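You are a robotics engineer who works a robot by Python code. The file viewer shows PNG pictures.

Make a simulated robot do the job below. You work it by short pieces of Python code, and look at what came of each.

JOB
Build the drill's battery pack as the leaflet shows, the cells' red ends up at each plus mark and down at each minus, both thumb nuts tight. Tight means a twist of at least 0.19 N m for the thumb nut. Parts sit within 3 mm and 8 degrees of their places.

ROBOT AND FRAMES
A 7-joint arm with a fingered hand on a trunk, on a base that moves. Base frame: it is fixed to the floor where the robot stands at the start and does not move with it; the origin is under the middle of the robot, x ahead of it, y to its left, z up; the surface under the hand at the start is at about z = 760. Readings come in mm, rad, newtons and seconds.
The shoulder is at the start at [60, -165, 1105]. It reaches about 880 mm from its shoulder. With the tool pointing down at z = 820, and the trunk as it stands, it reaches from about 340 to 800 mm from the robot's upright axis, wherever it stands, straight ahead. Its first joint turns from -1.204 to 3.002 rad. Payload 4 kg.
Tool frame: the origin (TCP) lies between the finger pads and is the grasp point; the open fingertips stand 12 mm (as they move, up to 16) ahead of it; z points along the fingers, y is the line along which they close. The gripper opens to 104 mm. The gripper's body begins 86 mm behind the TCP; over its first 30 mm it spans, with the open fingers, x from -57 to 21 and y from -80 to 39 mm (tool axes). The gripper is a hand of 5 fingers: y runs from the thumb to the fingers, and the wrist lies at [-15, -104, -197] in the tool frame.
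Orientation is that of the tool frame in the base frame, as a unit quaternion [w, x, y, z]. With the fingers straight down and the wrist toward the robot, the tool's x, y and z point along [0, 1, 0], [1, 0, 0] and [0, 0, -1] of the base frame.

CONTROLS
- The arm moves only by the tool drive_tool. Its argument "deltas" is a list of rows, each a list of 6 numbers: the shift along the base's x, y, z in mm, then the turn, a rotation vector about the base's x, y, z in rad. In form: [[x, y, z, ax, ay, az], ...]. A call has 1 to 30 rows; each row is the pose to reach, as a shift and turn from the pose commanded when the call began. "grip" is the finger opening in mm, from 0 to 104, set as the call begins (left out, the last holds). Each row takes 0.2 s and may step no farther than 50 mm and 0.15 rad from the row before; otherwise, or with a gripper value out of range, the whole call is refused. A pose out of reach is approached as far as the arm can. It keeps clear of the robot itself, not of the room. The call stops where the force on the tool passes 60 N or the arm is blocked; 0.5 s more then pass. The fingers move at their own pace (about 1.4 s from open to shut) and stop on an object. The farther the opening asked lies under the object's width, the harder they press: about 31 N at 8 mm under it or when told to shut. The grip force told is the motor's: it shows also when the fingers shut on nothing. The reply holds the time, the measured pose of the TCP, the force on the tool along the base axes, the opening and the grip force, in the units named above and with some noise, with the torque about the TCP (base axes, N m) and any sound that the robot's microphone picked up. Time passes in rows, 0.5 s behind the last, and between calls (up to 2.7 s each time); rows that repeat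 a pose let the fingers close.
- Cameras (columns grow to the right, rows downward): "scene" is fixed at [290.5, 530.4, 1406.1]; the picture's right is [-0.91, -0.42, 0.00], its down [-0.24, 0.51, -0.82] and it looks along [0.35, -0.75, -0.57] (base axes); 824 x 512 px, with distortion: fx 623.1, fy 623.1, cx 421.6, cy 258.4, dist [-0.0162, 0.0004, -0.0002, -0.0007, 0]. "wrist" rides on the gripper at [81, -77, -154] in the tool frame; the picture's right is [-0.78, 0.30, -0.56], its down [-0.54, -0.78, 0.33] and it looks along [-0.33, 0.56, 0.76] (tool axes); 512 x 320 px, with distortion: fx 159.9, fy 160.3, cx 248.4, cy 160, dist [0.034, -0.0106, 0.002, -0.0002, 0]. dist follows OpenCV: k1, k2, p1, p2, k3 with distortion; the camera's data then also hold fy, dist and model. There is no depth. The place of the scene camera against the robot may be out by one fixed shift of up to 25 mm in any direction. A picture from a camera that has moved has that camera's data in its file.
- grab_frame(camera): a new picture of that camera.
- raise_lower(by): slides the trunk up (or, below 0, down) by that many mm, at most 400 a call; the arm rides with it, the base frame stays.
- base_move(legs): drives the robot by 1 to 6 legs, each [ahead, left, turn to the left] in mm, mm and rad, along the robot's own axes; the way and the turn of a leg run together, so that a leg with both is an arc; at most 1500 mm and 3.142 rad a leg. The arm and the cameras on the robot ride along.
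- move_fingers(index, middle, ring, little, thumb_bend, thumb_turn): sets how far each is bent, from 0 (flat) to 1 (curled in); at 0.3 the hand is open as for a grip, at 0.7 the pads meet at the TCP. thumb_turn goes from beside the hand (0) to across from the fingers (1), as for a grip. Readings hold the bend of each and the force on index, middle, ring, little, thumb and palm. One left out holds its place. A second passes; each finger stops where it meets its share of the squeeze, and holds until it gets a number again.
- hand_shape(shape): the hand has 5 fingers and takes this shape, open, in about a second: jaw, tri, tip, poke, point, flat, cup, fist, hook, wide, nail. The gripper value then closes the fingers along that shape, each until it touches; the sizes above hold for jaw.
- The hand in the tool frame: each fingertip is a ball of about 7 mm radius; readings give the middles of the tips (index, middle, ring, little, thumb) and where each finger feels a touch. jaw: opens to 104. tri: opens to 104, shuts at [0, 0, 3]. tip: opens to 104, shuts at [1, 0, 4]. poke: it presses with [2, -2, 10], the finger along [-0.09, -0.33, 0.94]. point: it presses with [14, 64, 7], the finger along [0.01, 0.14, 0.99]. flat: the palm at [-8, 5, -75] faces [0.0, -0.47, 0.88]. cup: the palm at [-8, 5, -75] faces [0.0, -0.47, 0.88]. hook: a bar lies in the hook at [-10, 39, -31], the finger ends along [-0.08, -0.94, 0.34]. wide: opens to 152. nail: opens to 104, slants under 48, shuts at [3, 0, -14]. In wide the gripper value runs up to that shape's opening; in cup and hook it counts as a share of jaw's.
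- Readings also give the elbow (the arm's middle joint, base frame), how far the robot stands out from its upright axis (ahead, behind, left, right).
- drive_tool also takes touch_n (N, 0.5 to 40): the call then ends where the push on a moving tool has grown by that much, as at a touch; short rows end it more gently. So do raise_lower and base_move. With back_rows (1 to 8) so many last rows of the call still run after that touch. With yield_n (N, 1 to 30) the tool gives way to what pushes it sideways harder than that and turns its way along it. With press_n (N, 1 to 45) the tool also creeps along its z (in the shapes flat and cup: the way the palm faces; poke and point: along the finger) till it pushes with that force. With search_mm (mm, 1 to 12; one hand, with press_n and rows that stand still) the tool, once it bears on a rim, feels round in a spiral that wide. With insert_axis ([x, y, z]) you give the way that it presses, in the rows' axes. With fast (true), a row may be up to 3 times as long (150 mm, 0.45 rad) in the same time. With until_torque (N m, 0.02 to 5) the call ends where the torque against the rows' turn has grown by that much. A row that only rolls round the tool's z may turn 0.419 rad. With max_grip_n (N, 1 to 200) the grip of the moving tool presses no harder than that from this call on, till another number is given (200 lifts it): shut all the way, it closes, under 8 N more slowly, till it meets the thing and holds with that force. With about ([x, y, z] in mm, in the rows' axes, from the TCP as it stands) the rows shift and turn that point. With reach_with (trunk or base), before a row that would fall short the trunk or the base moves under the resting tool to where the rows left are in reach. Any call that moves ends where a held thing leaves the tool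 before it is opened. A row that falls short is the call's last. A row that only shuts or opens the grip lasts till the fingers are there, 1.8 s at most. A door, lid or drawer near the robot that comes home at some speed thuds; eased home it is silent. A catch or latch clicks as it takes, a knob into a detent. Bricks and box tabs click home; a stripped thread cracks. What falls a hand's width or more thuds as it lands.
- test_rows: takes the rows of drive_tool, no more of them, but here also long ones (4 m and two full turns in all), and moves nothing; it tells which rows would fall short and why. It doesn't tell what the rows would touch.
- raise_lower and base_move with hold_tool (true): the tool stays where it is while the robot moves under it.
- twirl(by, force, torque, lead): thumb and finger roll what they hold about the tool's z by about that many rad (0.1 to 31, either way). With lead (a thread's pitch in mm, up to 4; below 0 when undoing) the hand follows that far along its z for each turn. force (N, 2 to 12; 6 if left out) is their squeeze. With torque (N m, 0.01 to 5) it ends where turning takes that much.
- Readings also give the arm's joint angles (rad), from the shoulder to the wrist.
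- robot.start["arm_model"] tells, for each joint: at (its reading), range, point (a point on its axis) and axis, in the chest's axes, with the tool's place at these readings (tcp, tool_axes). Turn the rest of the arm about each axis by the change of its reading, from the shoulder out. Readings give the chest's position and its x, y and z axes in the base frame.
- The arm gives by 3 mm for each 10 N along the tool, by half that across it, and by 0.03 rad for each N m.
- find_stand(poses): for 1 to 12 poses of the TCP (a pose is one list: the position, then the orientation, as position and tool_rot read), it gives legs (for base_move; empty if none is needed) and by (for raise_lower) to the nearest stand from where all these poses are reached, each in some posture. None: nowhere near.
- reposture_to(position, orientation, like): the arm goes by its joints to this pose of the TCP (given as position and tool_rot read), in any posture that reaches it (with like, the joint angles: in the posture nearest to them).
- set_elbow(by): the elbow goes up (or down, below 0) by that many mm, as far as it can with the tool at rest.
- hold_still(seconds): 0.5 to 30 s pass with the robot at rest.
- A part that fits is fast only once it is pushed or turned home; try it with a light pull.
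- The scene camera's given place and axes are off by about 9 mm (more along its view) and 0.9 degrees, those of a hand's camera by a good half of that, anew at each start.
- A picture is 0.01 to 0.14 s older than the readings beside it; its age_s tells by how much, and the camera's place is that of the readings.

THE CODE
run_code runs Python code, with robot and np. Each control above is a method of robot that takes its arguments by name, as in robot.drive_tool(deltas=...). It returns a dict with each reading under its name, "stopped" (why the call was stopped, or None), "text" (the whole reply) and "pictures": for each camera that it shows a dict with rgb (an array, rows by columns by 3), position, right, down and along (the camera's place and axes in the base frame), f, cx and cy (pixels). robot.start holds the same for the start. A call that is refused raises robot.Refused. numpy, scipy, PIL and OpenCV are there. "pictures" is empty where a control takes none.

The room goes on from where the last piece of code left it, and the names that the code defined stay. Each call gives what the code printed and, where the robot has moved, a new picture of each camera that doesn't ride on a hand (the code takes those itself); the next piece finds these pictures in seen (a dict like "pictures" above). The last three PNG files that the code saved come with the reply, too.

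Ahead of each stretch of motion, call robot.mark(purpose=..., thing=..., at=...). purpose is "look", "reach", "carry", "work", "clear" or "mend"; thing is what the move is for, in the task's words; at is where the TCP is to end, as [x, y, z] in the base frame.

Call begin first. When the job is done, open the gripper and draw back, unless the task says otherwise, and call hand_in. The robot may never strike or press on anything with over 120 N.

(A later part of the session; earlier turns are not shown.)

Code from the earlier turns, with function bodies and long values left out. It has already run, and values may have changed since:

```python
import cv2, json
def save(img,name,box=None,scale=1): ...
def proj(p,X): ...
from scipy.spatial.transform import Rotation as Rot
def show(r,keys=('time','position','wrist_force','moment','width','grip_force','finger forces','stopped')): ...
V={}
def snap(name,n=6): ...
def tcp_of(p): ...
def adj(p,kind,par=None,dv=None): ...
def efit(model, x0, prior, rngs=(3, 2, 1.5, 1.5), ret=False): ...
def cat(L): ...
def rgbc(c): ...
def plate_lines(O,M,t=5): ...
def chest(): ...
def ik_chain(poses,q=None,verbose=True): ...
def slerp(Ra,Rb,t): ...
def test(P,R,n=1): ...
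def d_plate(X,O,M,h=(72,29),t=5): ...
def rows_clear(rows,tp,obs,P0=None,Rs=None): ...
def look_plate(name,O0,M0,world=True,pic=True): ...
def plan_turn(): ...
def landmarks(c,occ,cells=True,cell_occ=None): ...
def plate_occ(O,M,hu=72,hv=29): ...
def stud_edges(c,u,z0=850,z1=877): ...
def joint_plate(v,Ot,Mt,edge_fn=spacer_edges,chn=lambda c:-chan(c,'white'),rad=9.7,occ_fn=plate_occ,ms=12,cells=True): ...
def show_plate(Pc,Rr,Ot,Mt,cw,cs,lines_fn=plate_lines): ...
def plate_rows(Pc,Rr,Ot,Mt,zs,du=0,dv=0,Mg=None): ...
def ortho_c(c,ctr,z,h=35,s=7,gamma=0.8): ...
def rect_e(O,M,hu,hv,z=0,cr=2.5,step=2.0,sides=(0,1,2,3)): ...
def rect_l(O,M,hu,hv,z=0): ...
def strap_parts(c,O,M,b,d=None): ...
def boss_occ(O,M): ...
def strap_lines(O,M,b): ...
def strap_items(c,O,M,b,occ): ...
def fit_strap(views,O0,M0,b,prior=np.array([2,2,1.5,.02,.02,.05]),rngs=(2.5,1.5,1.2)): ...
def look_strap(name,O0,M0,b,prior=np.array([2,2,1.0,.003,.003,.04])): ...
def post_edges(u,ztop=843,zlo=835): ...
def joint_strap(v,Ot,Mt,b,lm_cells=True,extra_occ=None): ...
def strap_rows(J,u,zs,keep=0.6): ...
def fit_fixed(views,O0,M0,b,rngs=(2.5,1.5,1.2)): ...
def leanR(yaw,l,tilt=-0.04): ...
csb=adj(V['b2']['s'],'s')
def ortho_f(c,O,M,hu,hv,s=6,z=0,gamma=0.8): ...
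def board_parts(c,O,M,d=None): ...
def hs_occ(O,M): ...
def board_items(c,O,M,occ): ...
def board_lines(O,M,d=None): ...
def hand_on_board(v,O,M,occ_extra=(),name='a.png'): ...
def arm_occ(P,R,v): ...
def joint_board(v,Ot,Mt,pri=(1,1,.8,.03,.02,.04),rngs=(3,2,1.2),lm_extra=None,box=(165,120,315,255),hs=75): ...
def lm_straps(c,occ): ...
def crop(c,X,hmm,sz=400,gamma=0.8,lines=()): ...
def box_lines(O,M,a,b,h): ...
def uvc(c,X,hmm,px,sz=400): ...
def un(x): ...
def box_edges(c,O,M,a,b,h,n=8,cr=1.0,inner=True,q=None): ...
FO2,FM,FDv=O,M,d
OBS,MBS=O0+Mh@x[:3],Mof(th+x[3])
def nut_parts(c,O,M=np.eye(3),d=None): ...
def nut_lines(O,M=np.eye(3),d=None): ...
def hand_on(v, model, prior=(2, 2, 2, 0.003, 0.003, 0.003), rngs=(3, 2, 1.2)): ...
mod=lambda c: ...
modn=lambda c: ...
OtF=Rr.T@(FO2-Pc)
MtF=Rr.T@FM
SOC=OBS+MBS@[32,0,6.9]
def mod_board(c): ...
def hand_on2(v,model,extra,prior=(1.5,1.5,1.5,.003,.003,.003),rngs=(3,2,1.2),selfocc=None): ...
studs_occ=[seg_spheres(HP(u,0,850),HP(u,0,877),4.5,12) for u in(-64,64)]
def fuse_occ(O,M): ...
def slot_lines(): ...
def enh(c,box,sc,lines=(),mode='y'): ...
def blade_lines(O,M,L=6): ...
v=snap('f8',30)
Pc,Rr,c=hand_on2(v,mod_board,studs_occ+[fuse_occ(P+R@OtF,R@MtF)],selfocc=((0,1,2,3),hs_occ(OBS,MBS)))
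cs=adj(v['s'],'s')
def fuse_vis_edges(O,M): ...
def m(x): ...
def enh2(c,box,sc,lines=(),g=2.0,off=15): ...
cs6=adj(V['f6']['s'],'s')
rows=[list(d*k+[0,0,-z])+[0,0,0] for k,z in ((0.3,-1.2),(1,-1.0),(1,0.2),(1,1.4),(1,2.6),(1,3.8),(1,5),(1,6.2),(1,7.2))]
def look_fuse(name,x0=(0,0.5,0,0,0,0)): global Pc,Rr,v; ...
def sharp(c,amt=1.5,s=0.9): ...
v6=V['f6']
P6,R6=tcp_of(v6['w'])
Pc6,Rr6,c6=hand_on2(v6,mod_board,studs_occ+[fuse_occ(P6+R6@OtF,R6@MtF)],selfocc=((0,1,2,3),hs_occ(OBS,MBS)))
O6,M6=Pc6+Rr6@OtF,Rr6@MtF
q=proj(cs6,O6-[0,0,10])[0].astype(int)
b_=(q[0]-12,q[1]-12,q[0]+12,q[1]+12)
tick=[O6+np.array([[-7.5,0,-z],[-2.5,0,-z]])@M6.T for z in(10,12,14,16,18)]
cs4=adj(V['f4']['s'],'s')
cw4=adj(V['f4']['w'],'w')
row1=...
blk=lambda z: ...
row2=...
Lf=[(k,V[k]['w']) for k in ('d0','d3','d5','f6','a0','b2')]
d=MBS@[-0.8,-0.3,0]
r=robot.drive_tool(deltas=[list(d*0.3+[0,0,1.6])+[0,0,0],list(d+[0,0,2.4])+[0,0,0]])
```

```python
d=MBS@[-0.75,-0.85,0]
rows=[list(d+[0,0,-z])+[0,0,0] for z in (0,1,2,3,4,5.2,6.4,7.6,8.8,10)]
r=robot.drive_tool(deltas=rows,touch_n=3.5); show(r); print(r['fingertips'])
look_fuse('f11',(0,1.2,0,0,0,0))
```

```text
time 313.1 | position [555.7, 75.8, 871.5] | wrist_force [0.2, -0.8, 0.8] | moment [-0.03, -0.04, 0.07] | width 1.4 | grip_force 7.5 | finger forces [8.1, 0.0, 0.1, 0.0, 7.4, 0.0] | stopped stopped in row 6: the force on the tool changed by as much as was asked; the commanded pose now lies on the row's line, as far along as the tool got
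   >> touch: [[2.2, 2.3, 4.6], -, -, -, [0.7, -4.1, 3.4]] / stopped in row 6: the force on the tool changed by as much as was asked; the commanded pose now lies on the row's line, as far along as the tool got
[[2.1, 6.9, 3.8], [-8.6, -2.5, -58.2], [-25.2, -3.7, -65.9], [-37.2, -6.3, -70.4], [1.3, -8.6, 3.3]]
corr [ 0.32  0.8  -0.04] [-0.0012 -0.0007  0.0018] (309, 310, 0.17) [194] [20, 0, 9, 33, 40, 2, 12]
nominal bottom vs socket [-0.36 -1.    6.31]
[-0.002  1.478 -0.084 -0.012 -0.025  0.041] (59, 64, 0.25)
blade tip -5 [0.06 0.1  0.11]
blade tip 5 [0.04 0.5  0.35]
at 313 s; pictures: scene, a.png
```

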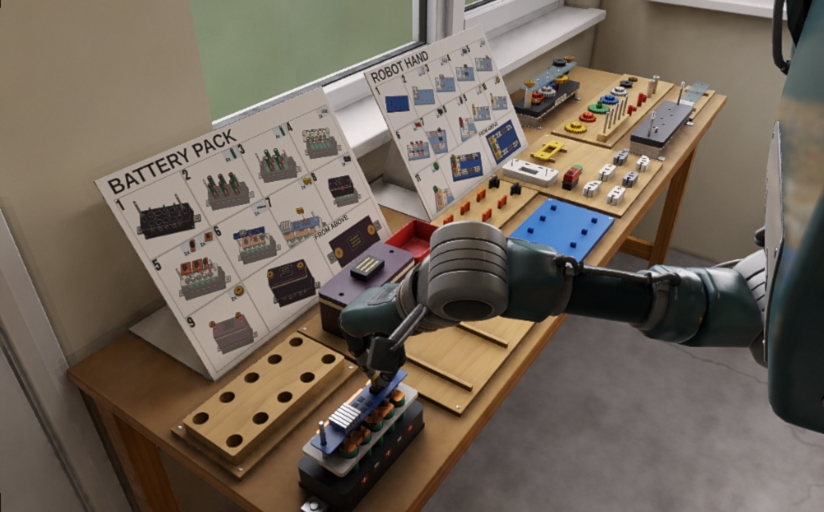

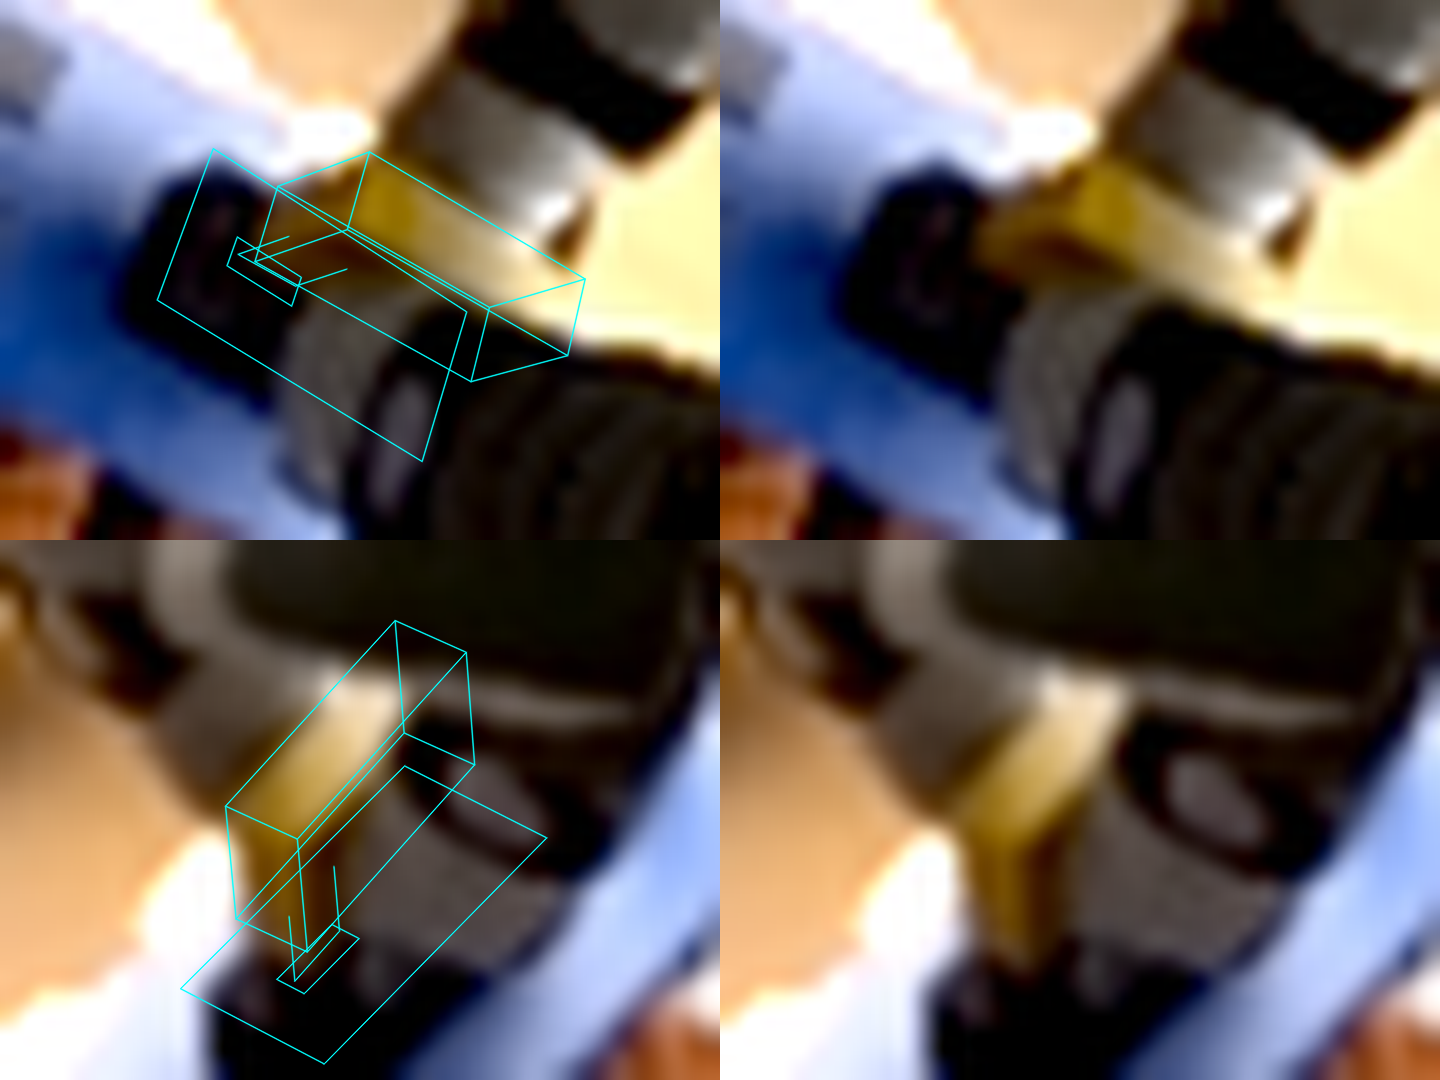

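```python
robot.mark(purpose='work',thing='fuse',at=list(np.round(Pc+MBS@[0.9,1.3,-6.3],1)))
d=MBS@[0.9,1.3,0]
rows=[list(d*k)+[0,0,0] for k in (0.3,0.55,0.8,1,1,1,1)]
r=robot.drive_tool(deltas=rows,press_n=4,insert_axis=[0,0,-1]); show(r); print(r['fingertips'])
look_fuse('f12',(0,1.2,0,0,0,0))
```

```text
time 314.6 | position [555.2, 75.4, 869.6] | wrist_force [-0.8, -0.5, 4.1] | moment [0.04, 0.01, 0.0] | width 2.2 | grip_force 7.8 | finger forces [7.7, 0.0, 0.0, 0.0, 8.3, 0.0] | stopped None
   >> mean force: [-0.2, -0.58, 3.8] / touch: [[1.1, 3.6, 3.7], -, -, -, [0.6, -3.3, 3.0]]
[[1.1, 6.7, 3.8], [-9.0, -2.5, -58.2], [-25.2, -3.7, -65.9], [-37.2, -6.3, -70.4], [1.8, -9.4, 2.3]]
corr [-0.52 -0.07  0.48] [-0.0004 -0.0021  0.0019] (306, 307, 0.17) [194] [19, 0, 9, 32, 40, 1, 12]
nominal bottom vs socket [ 0.01 -0.73  4.84]
[ 0.63   2.152  0.205 -0.074 -0.007 -0.009] (59, 64, 0.24)
blade tip -5 [ 0.74  0.28 -0.95]
blade tip 5 [ 0.74  0.19 -0.89]
at 315 s; pictures: scene, a.png
```

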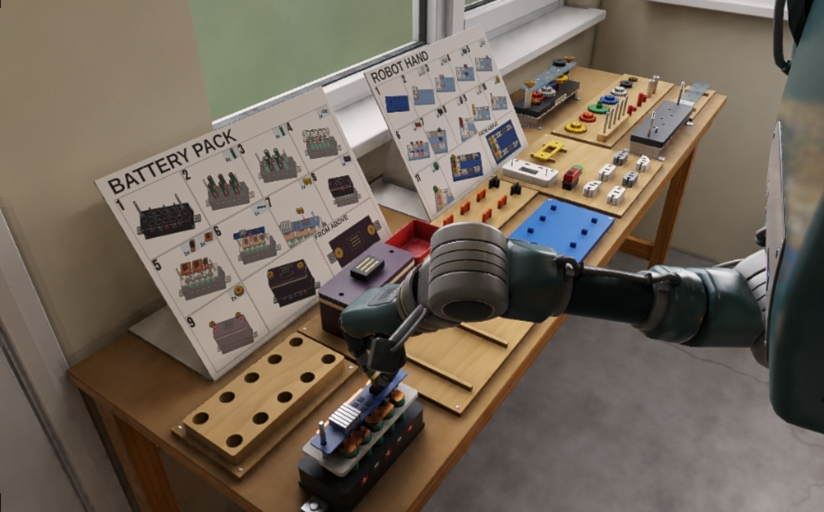

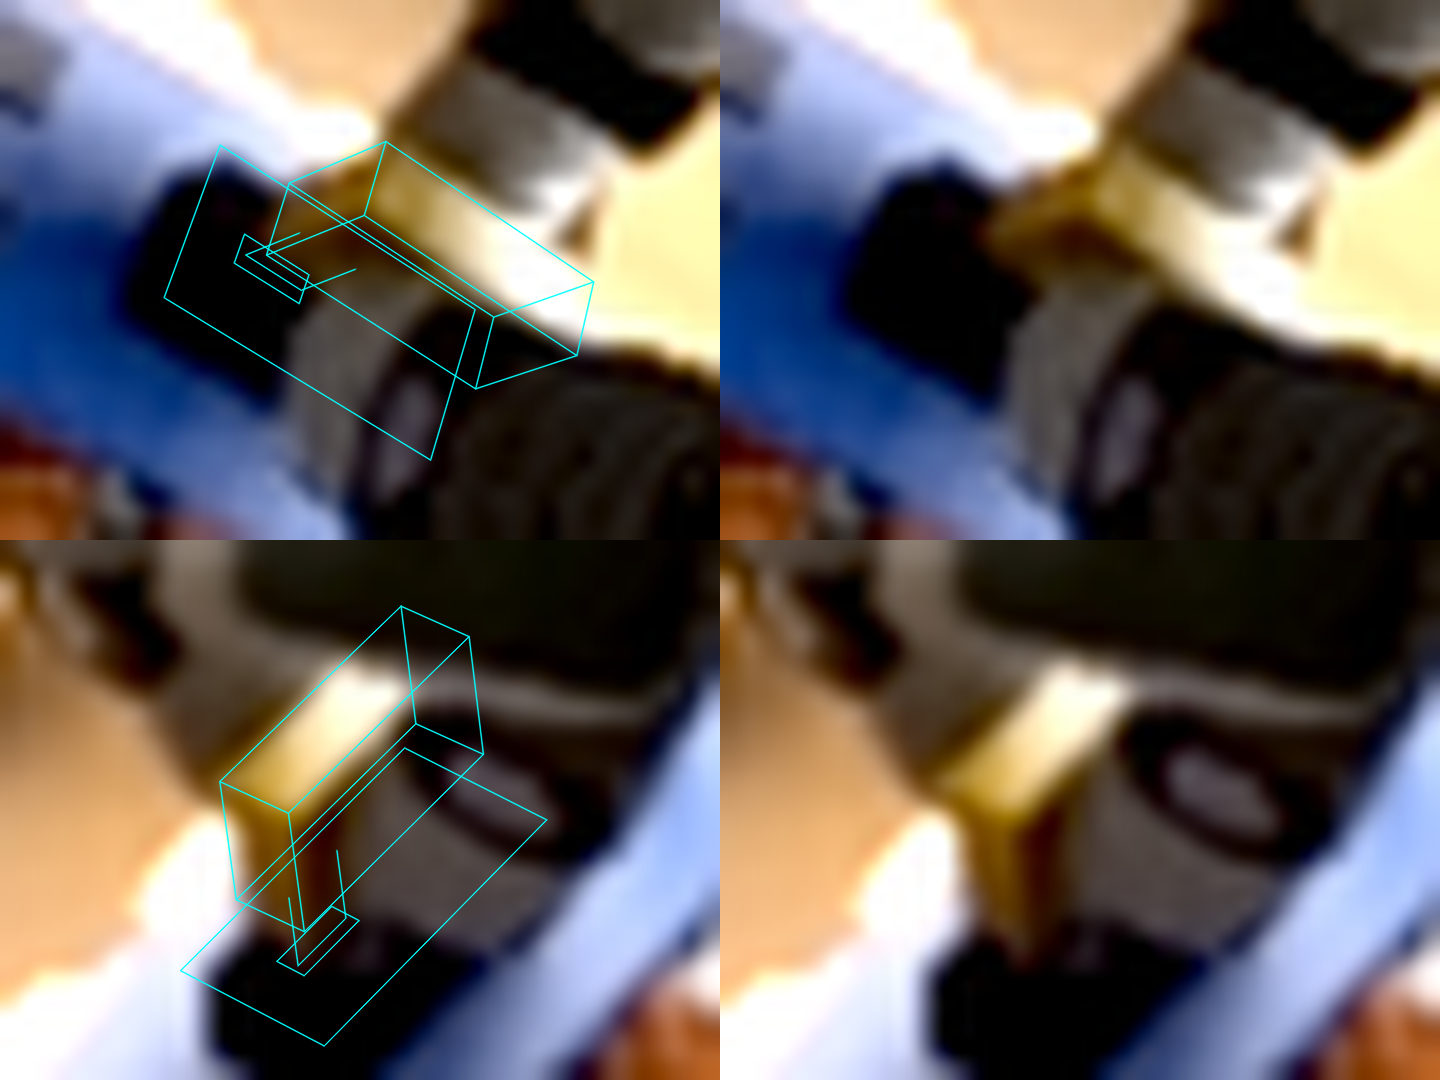

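```python
robot.mark(purpose='mend',thing='fuse',at=list(np.round(Pc+MBS@[-1.3,-0.9,3],1)))
d=MBS@[-1.5,-1.0,0]
r=robot.drive_tool(deltas=[list(d*0.3+[0,0,2.4])+[0,0,0],list(d+[0,0,4.0])+[0,0,0]]); show(r); print(r['fingertips'])
look_fuse('f13',(0.3,1.6,0,-0.04,0,0))
```

```text
time 315.4 | position [556.5, 75.4, 872.2] | wrist_force [0.9, -1.4, 0.2] | moment [-0.03, -0.01, 0.0] | width 2.2 | grip_force 7.6 | finger forces [7.7, 0.0, 0.0, 0.1, 7.1, 0.1] | stopped None
   >> touch: [[1.4, 3.1, 3.8], -, -, -, [0.9, -3.5, 2.9]]
[[1.1, 6.7, 3.8], [-9.0, -2.5, -58.2], [-25.2, -3.7, -65.9], [-37.2, -6.3, -70.4], [1.8, -9.4, 2.3]]
corr [-0.47  2.02 -0.84] [ 0.0003 -0.0042  0.0021] (313, 314, 0.17) [198] [19, 0, 9, 33, 40, 2, 13]
nominal bottom vs socket [-0.9  -1.43  6.84]
[ 0.136  1.989 -0.032 -0.044 -0.032 -0.   ] (62, 64, 0.14)
blade tip -5 [-0.26 -0.14  0.68]
blade tip 5 [-0.26 -0.15  0.98]
at 316 s; pictures: scene, a.png
```

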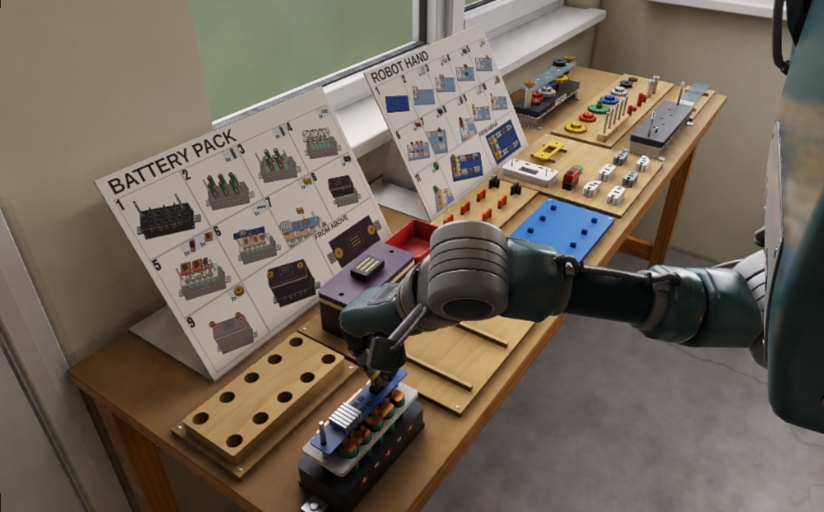

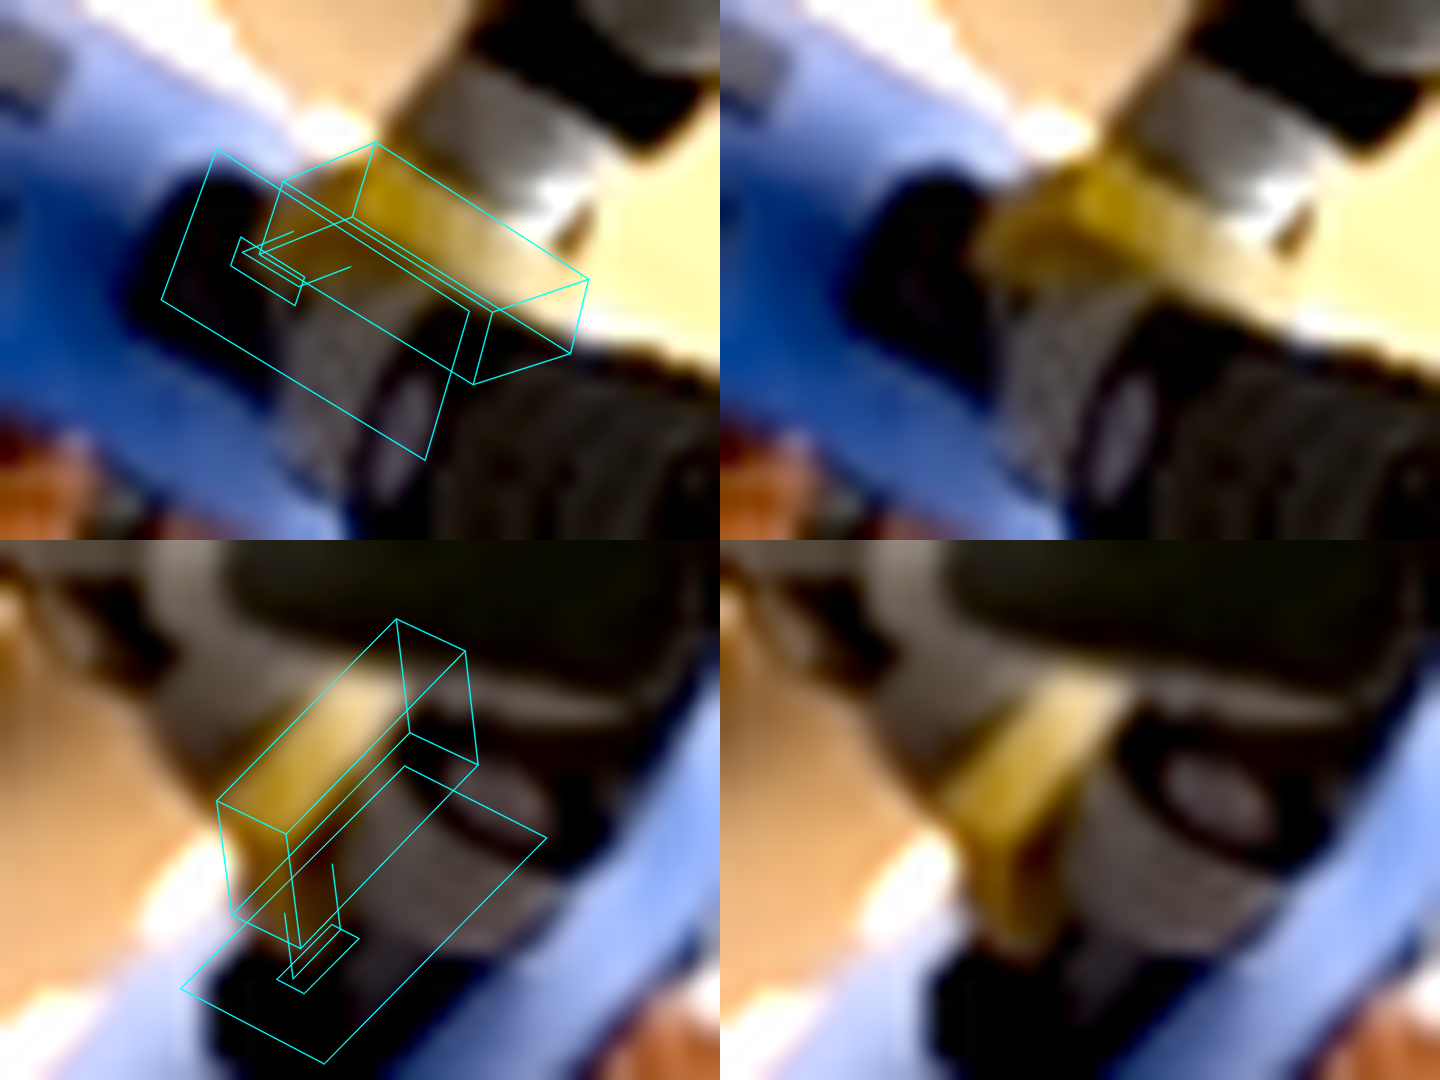

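```python
d=MBS@[-0.6,-0.6,0]
rows=[list(d+[0,0,-z])+[0,0,0] for z in (-0.5,0.5,1.5,2.5,3.5,4.7,5.9,7.1,8.3,9.5)]
r=robot.drive_tool(deltas=rows,touch_n=3.5); show(r); print(r['fingertips'])
look_fuse('f14',(0.1,1.9,0,-0.04,-0.02,0))
```

```text
time 317.4 | position [555.5, 77.1, 871.9] | wrist_force [-0.8, 0.0, 2.0] | moment [-0.01, 0.0, 0.03] | width 1.2 | grip_force 8.1 | finger forces [7.3, 0.0, 0.1, 0.1, 7.5, 0.0] | stopped stopped in row 6: the force on the tool changed by as much as was asked; the commanded pose now lies on the row's line, as far along as the tool got
   >> touch: [[1.6, 1.9, 3.6], -, -, -, [1.2, -4.2, 3.1]] / stopped in row 6: the force on the tool changed by as much as was asked; the commanded pose now lies on the row's line, as far along as the tool got
[[1.0, 6.0, 4.1], [-9.0, -2.1, -58.8], [-25.2, -3.7, -65.9], [-37.2, -6.3, -70.4], [1.0, -9.1, 2.8]]
corr [ 0.24  1.85 -1.14] [-0.0027 -0.0027  0.0022] (308, 311, 0.17) [196] [20, 0, 9, 32, 40, 2, 12]
nominal bottom vs socket [-3.01 -1.81  6.13]
[ 0.555  1.374  0.008 -0.036  0.001  0.018] (61, 64, 0.25)
blade tip -5 [-2.46 -1.09  0.15]
blade tip 5 [-2.46 -0.94  0.14]
at 317 s; pictures: scene, a.png
```

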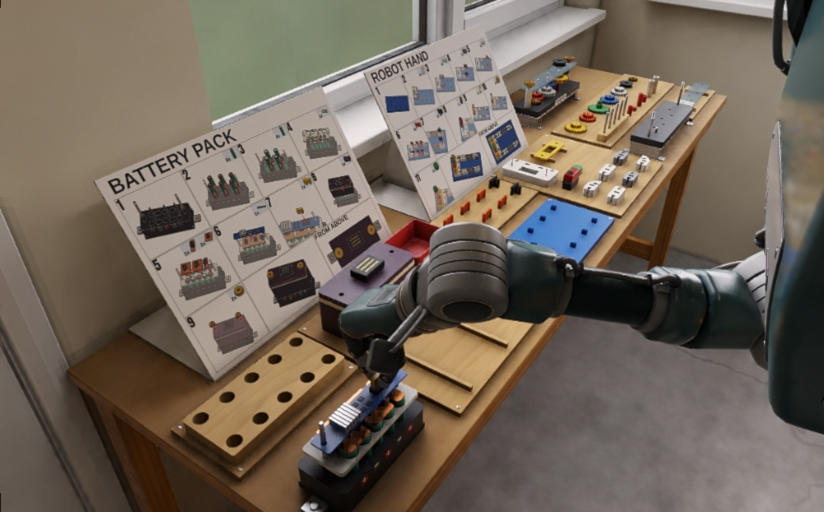

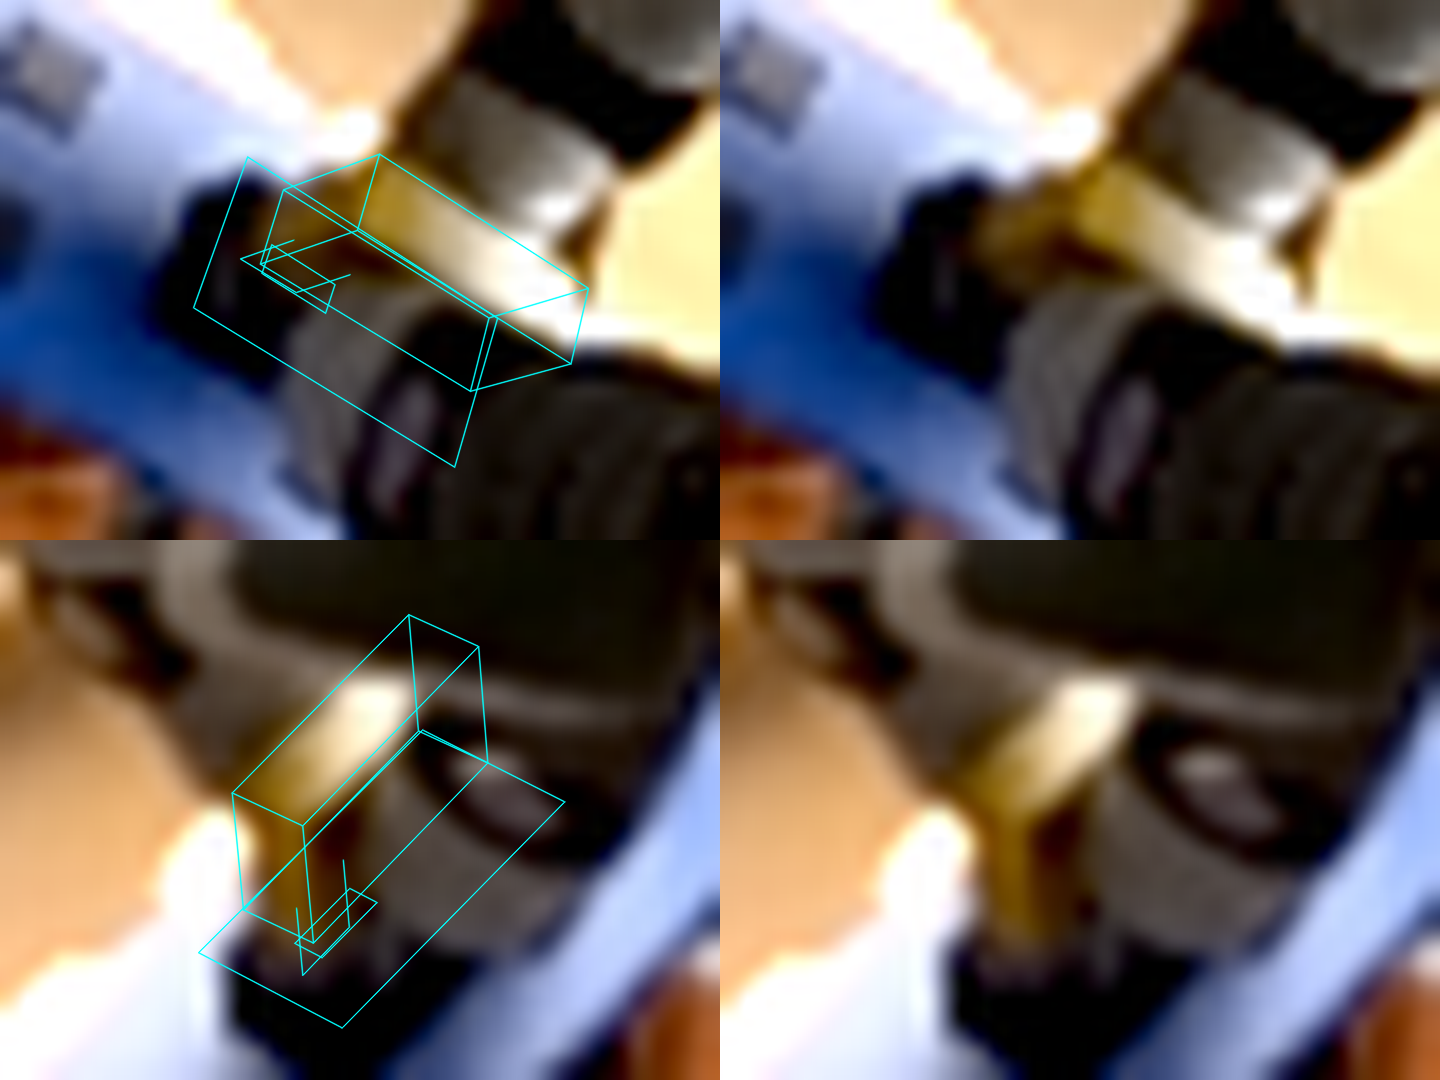

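```python
d=MBS@[3.7,1.8,0]
r=robot.drive_tool(deltas=[list(d*0.1+[0,0,2.6])+[0,0,0],list(d*0.8+[0,0,3.6])+[0,0,0],list(d+[0,0,2.6])+[0,0,0]]); show(r); print(r['fingertips'])
look_fuse('f15',(0.2,1.4,0,-0.03,0,0))
```

```text
time 318.2 | position [557.4, 72.4, 874.6] | wrist_force [-0.6, 0.1, 0.4] | moment [0.01, -0.01, -0.02] | width 1.0 | grip_force 7.8 | finger forces [7.1, 0.0, 0.1, 0.0, 7.1, 0.1] | stopped None
   >> touch: [[1.1, 2.5, 4.2], -, -, -, [1.4, -4.2, 3.5]]
[[1.0, 6.0, 4.1], [-9.0, -2.1, -58.8], [-25.2, -3.7, -65.9], [-37.2, -6.3, -70.4], [1.0, -10.1, 2.9]]
corr [ 0.66  2.1  -0.23] [-0.0033 -0.0018 -0.0005] (319, 320, 0.17) [200] [20, 0, 9, 34, 40, 3, 14]
nominal bottom vs socket [1.43 0.19 8.  ]
[ 0.178  1.301 -0.153 -0.089 -0.005  0.039] (63, 64, 0.25)
blade tip -5 [ 1.73 -0.13  1.88]
blade tip 5 [1.72 0.22 1.93]
at 318 s; pictures: scene, a.png
```

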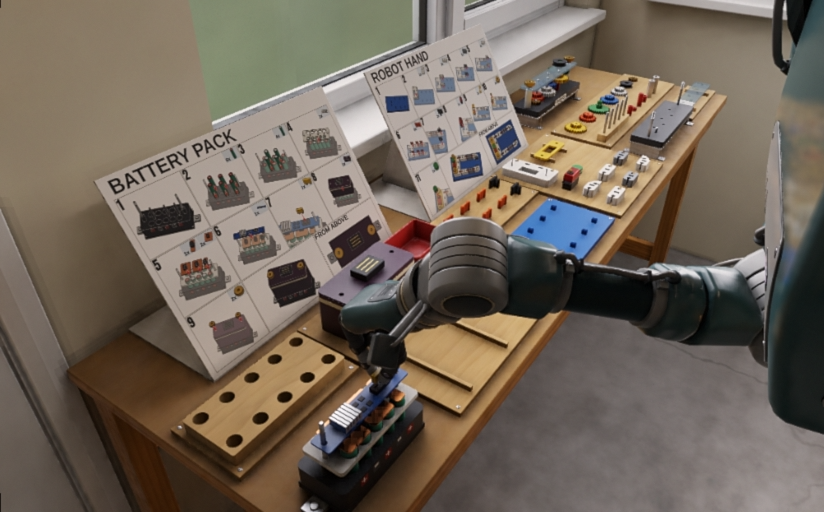

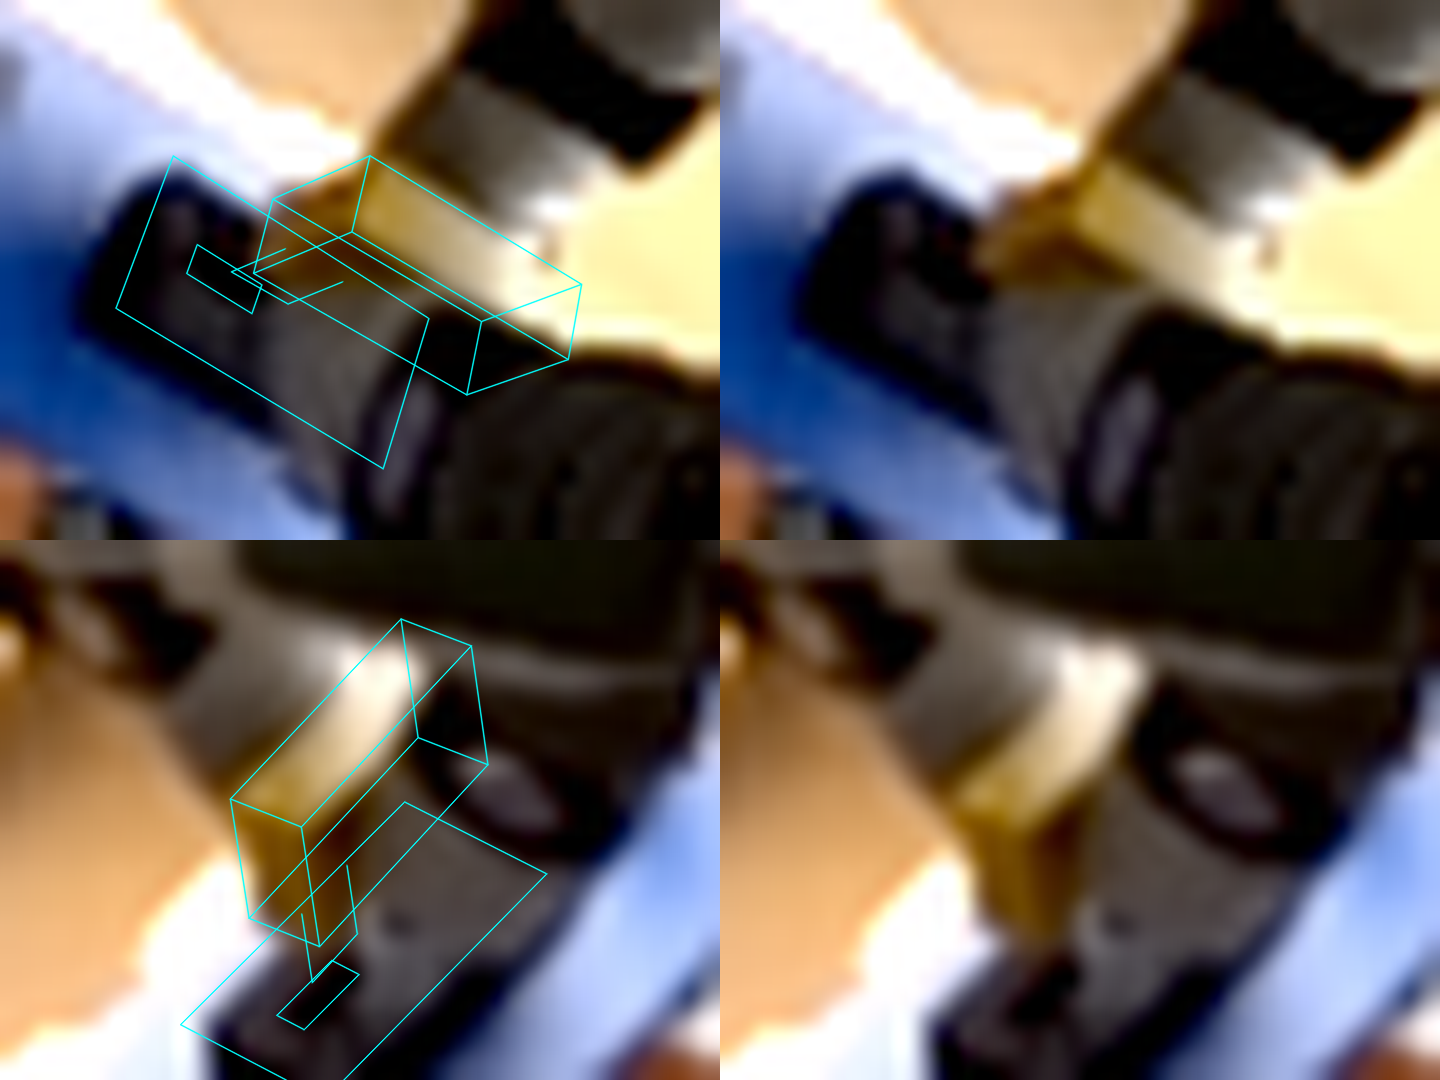

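```python
robot.mark(purpose='work',thing='fuse',at=list(np.round(Pc+[0,0,-8],1)))
d=MBS@[-0.45,-0.1,0]; rv=MBS@[0.05,0,-0.02]
rows=[list(d+[0,0,-z])+list(rv) for z in (0,0.8,1.8,2.8,3.8,5,6.2,7.4,8.6,9.8,11,12)]
r=robot.drive_tool(deltas=rows,touch_n=6,max_grip_n=10); show(r); print(r['fingertips'])
look_fuse('f16',(0.2,1.4,0,-0.05,0,0))
```

```text
time 320.8 | position [557.1, 73.9, 868.3] | wrist_force [0.0, -0.3, 0.6] | moment [0.0, 0.0, 0.0] | width 2.6 | grip_force 9.7 | finger forces [8.8, 0.0, 0.1, 0.1, 9.2, 0.0] | stopped stopped in row 10: the force on the tool changed by as much as was asked; the commanded pose now lies on the row's line, as far along as the tool got
   >> touch: [[0.2, 2.6, 4.0], -, -, -, [1.4, -3.2, 3.3]] / stopped in row 10: the force on the tool changed by as much as was asked; the commanded pose now lies on the row's line, as far along as the tool got
[[0.9, 6.8, 4.2], [-9.0, -2.1, -58.8], [-25.2, -3.7, -65.9], [-37.2, -6.3, -70.4], [1.4, -9.0, 2.2]]
corr [-0.38  1.16 -1.03] [-0.0043 -0.006  -0.0002] (316, 317, 0.17) [200] [21, 0, 9, 33, 40, 2, 12]
nominal bottom vs socket [ 0.41 -0.45  2.88]
[ 0.881  2.416  0.355 -0.083 -0.009 -0.022] (56, 64, 0.12)
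blade tip -5 [ 1.41  1.19 -2.83]
blade tip 5 [ 1.4   0.72 -2.73]
at 321 s; pictures: scene, a.png
```

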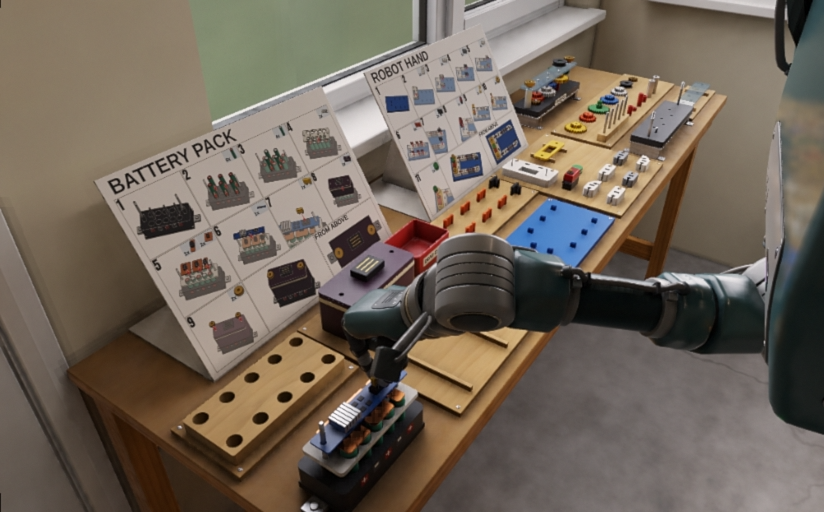

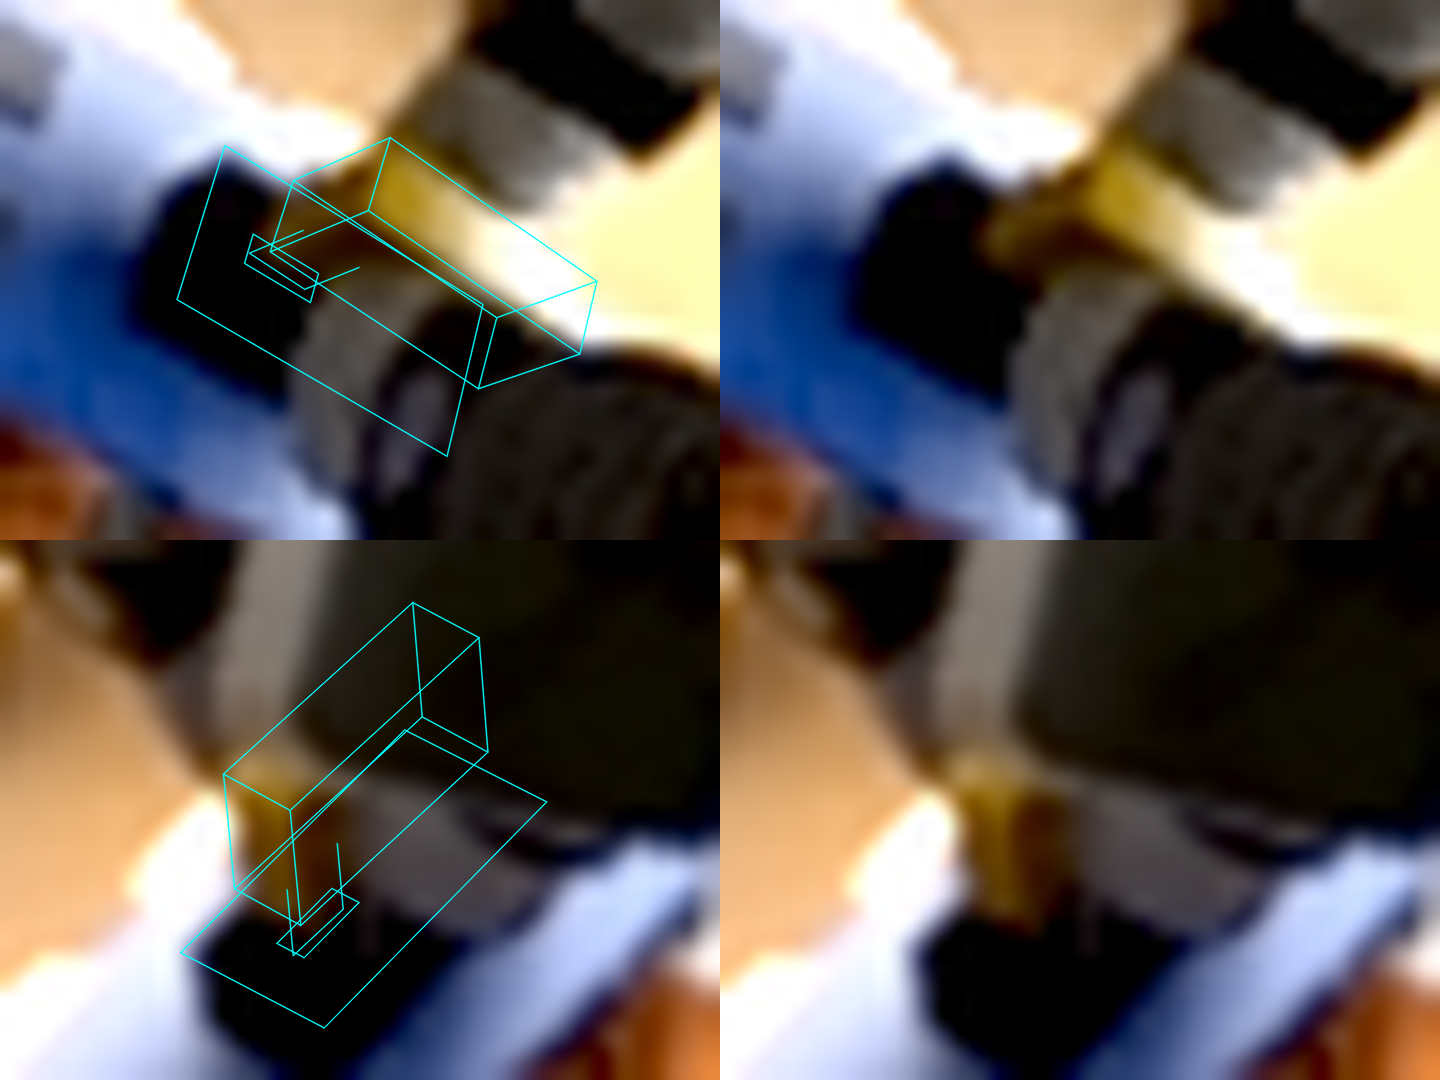

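```python
d=MBS@[0,-0.5,0]
rows=[list(d+[0,0,-z])+[0,0,0] for z in (1.2,2.4,3.6,4.8,6,7,8)]
r=robot.drive_tool(deltas=rows,touch_n=10,max_grip_n=11); show(r); print(r['fingertips'])
look_fuse('f17',(0.9,2.2,0.3,-0.06,0,0))
```

```text
time 322.5 | position [556.2, 73.1, 866.9] | wrist_force [-0.8, 0.5, 8.0] | moment [0.03, -0.05, 0.01] | width 2.0 | grip_force 11.3 | finger forces [10.6, 0.0, 0.1, 0.1, 11.8, 0.0] | stopped None
   >> touch: [[2.3, 3.5, 3.6], -, -, -, [2.5, -3.6, 2.6]] / heard: snap
[[3.5, 6.8, 4.4], [-9.0, -2.1, -58.8], [-25.2, -3.7, -65.9], [-37.2, -6.3, -70.4], [1.1, -7.6, 1.6]]
corr [-0.5   1.07 -0.9 ] [-0.0007 -0.0045  0.0001] (306, 308, 0.17) [194] [19, 0, 9, 32, 40, 2, 12]
nominal bottom vs socket [ 0.86 -0.34 -0.04]
[ 0.651  2.785  0.357 -0.063  0.013  0.018] (53, 64, 0.24)
blade tip -5 [ 1.29  1.79 -5.63]
blade tip 5 [ 1.29  1.74 -5.76]
at 322 s; pictures: scene, a.png
```

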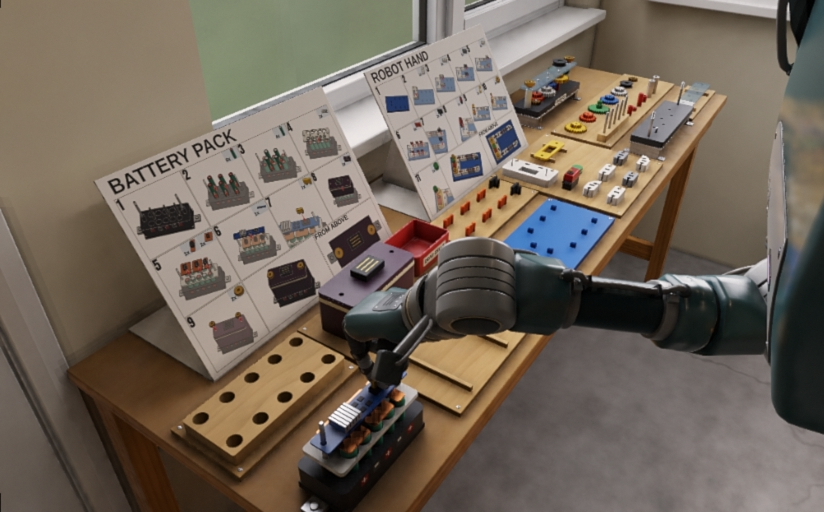

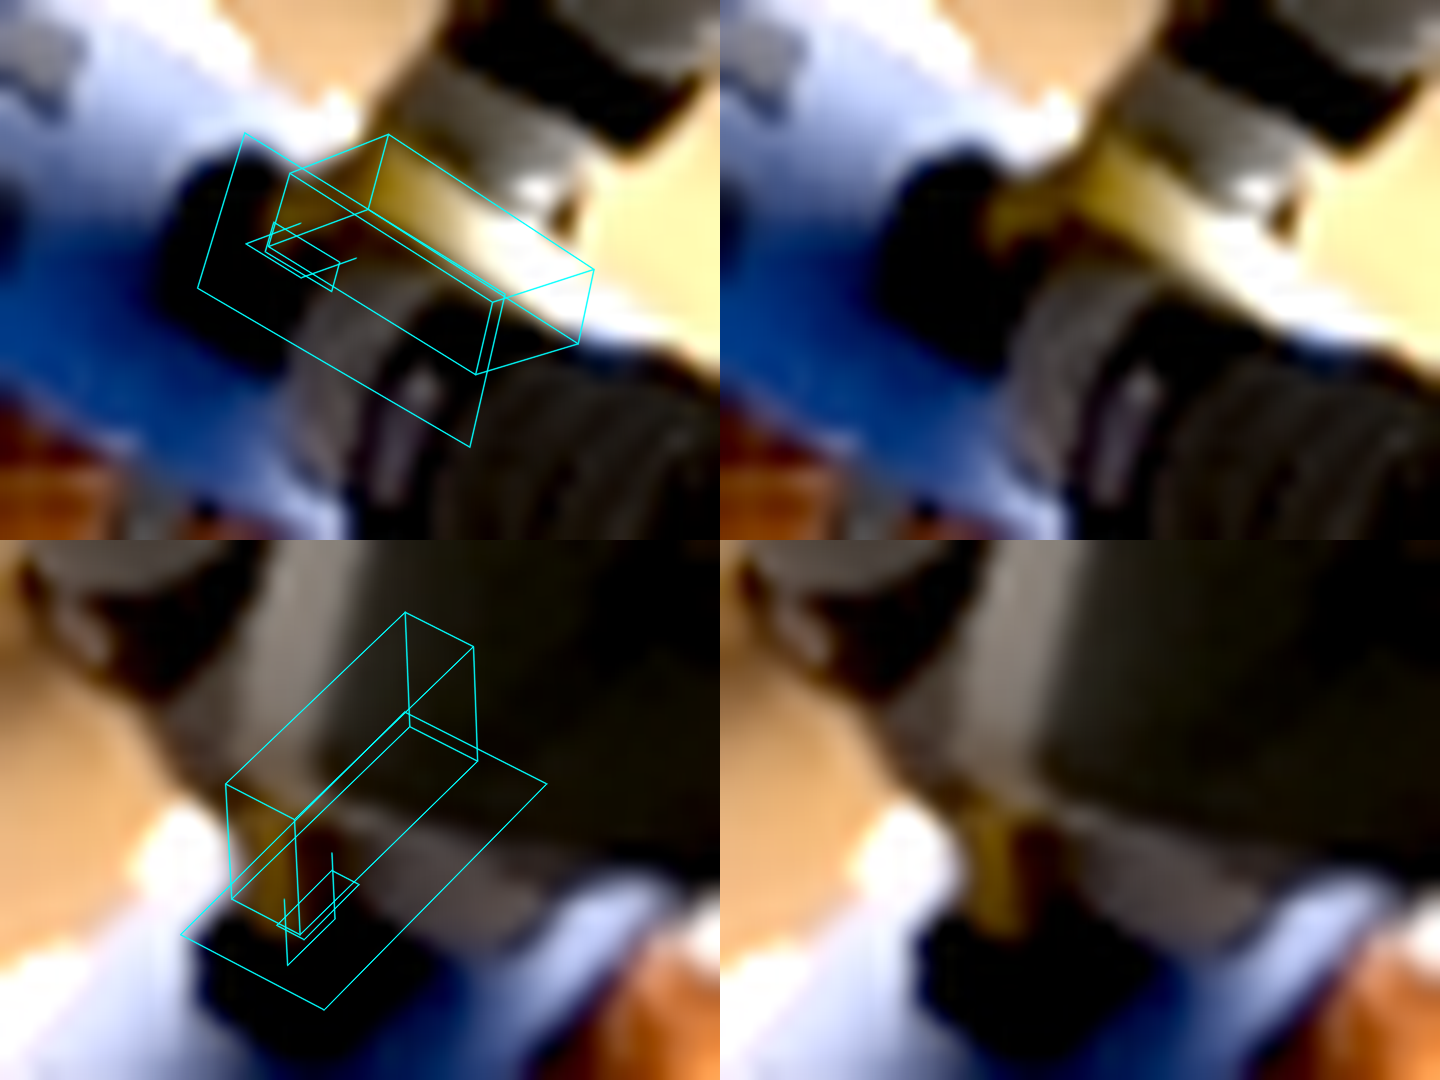

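```python
r=robot.drive_tool(deltas=[[0,0,-z,0,0,0] for z in (0.8,1.6,2.4,3.0)],touch_n=5); show(r); print(r['fingertips'])
look_fuse('f18',(0.7,2.7,0.3,-0.06,0,0))
```

```text
time 324.0 | position [556.2, 73.0, 866.4] | wrist_force [0.0, 0.7, 2.5] | moment [-0.01, -0.02, 0.04] | width 1.7 | grip_force 10.9 | finger forces [10.6, 0.0, 0.0, 0.0, 11.0, 0.0] | stopped stopped in row 4: the force on the tool changed by as much as was asked; the commanded pose now lies on the row's line, as far along as the tool got
   >> touch: [[1.3, 1.9, 3.7], -, -, -, [2.0, -4.5, 2.6]] / stopped in row 4: the force on the tool changed by as much as was asked; the commanded pose now lies on the row's line, as far along as the tool got
[[3.5, 6.8, 4.4], [-9.0, -2.1, -58.8], [-25.2, -3.7, -65.9], [-37.2, -6.3, -70.4], [2.0, -9.2, 1.8]]
corr [-0.59  0.9  -1.12] [ 0.0004 -0.0051  0.0011] (307, 308, 0.16) [194] [21, 0, 9, 31, 40, 2, 11]
nominal bottom vs socket [ 1.07 -0.31 -0.66]
[ 0.155  2.45   0.005 -0.033 -0.013  0.01 ] (53, 64, 0.24)
blade tip -5 [ 1.42  2.01 -6.72]
blade tip 5 [ 1.41  1.87 -6.61]
at 324 s; pictures: scene, a.png
```

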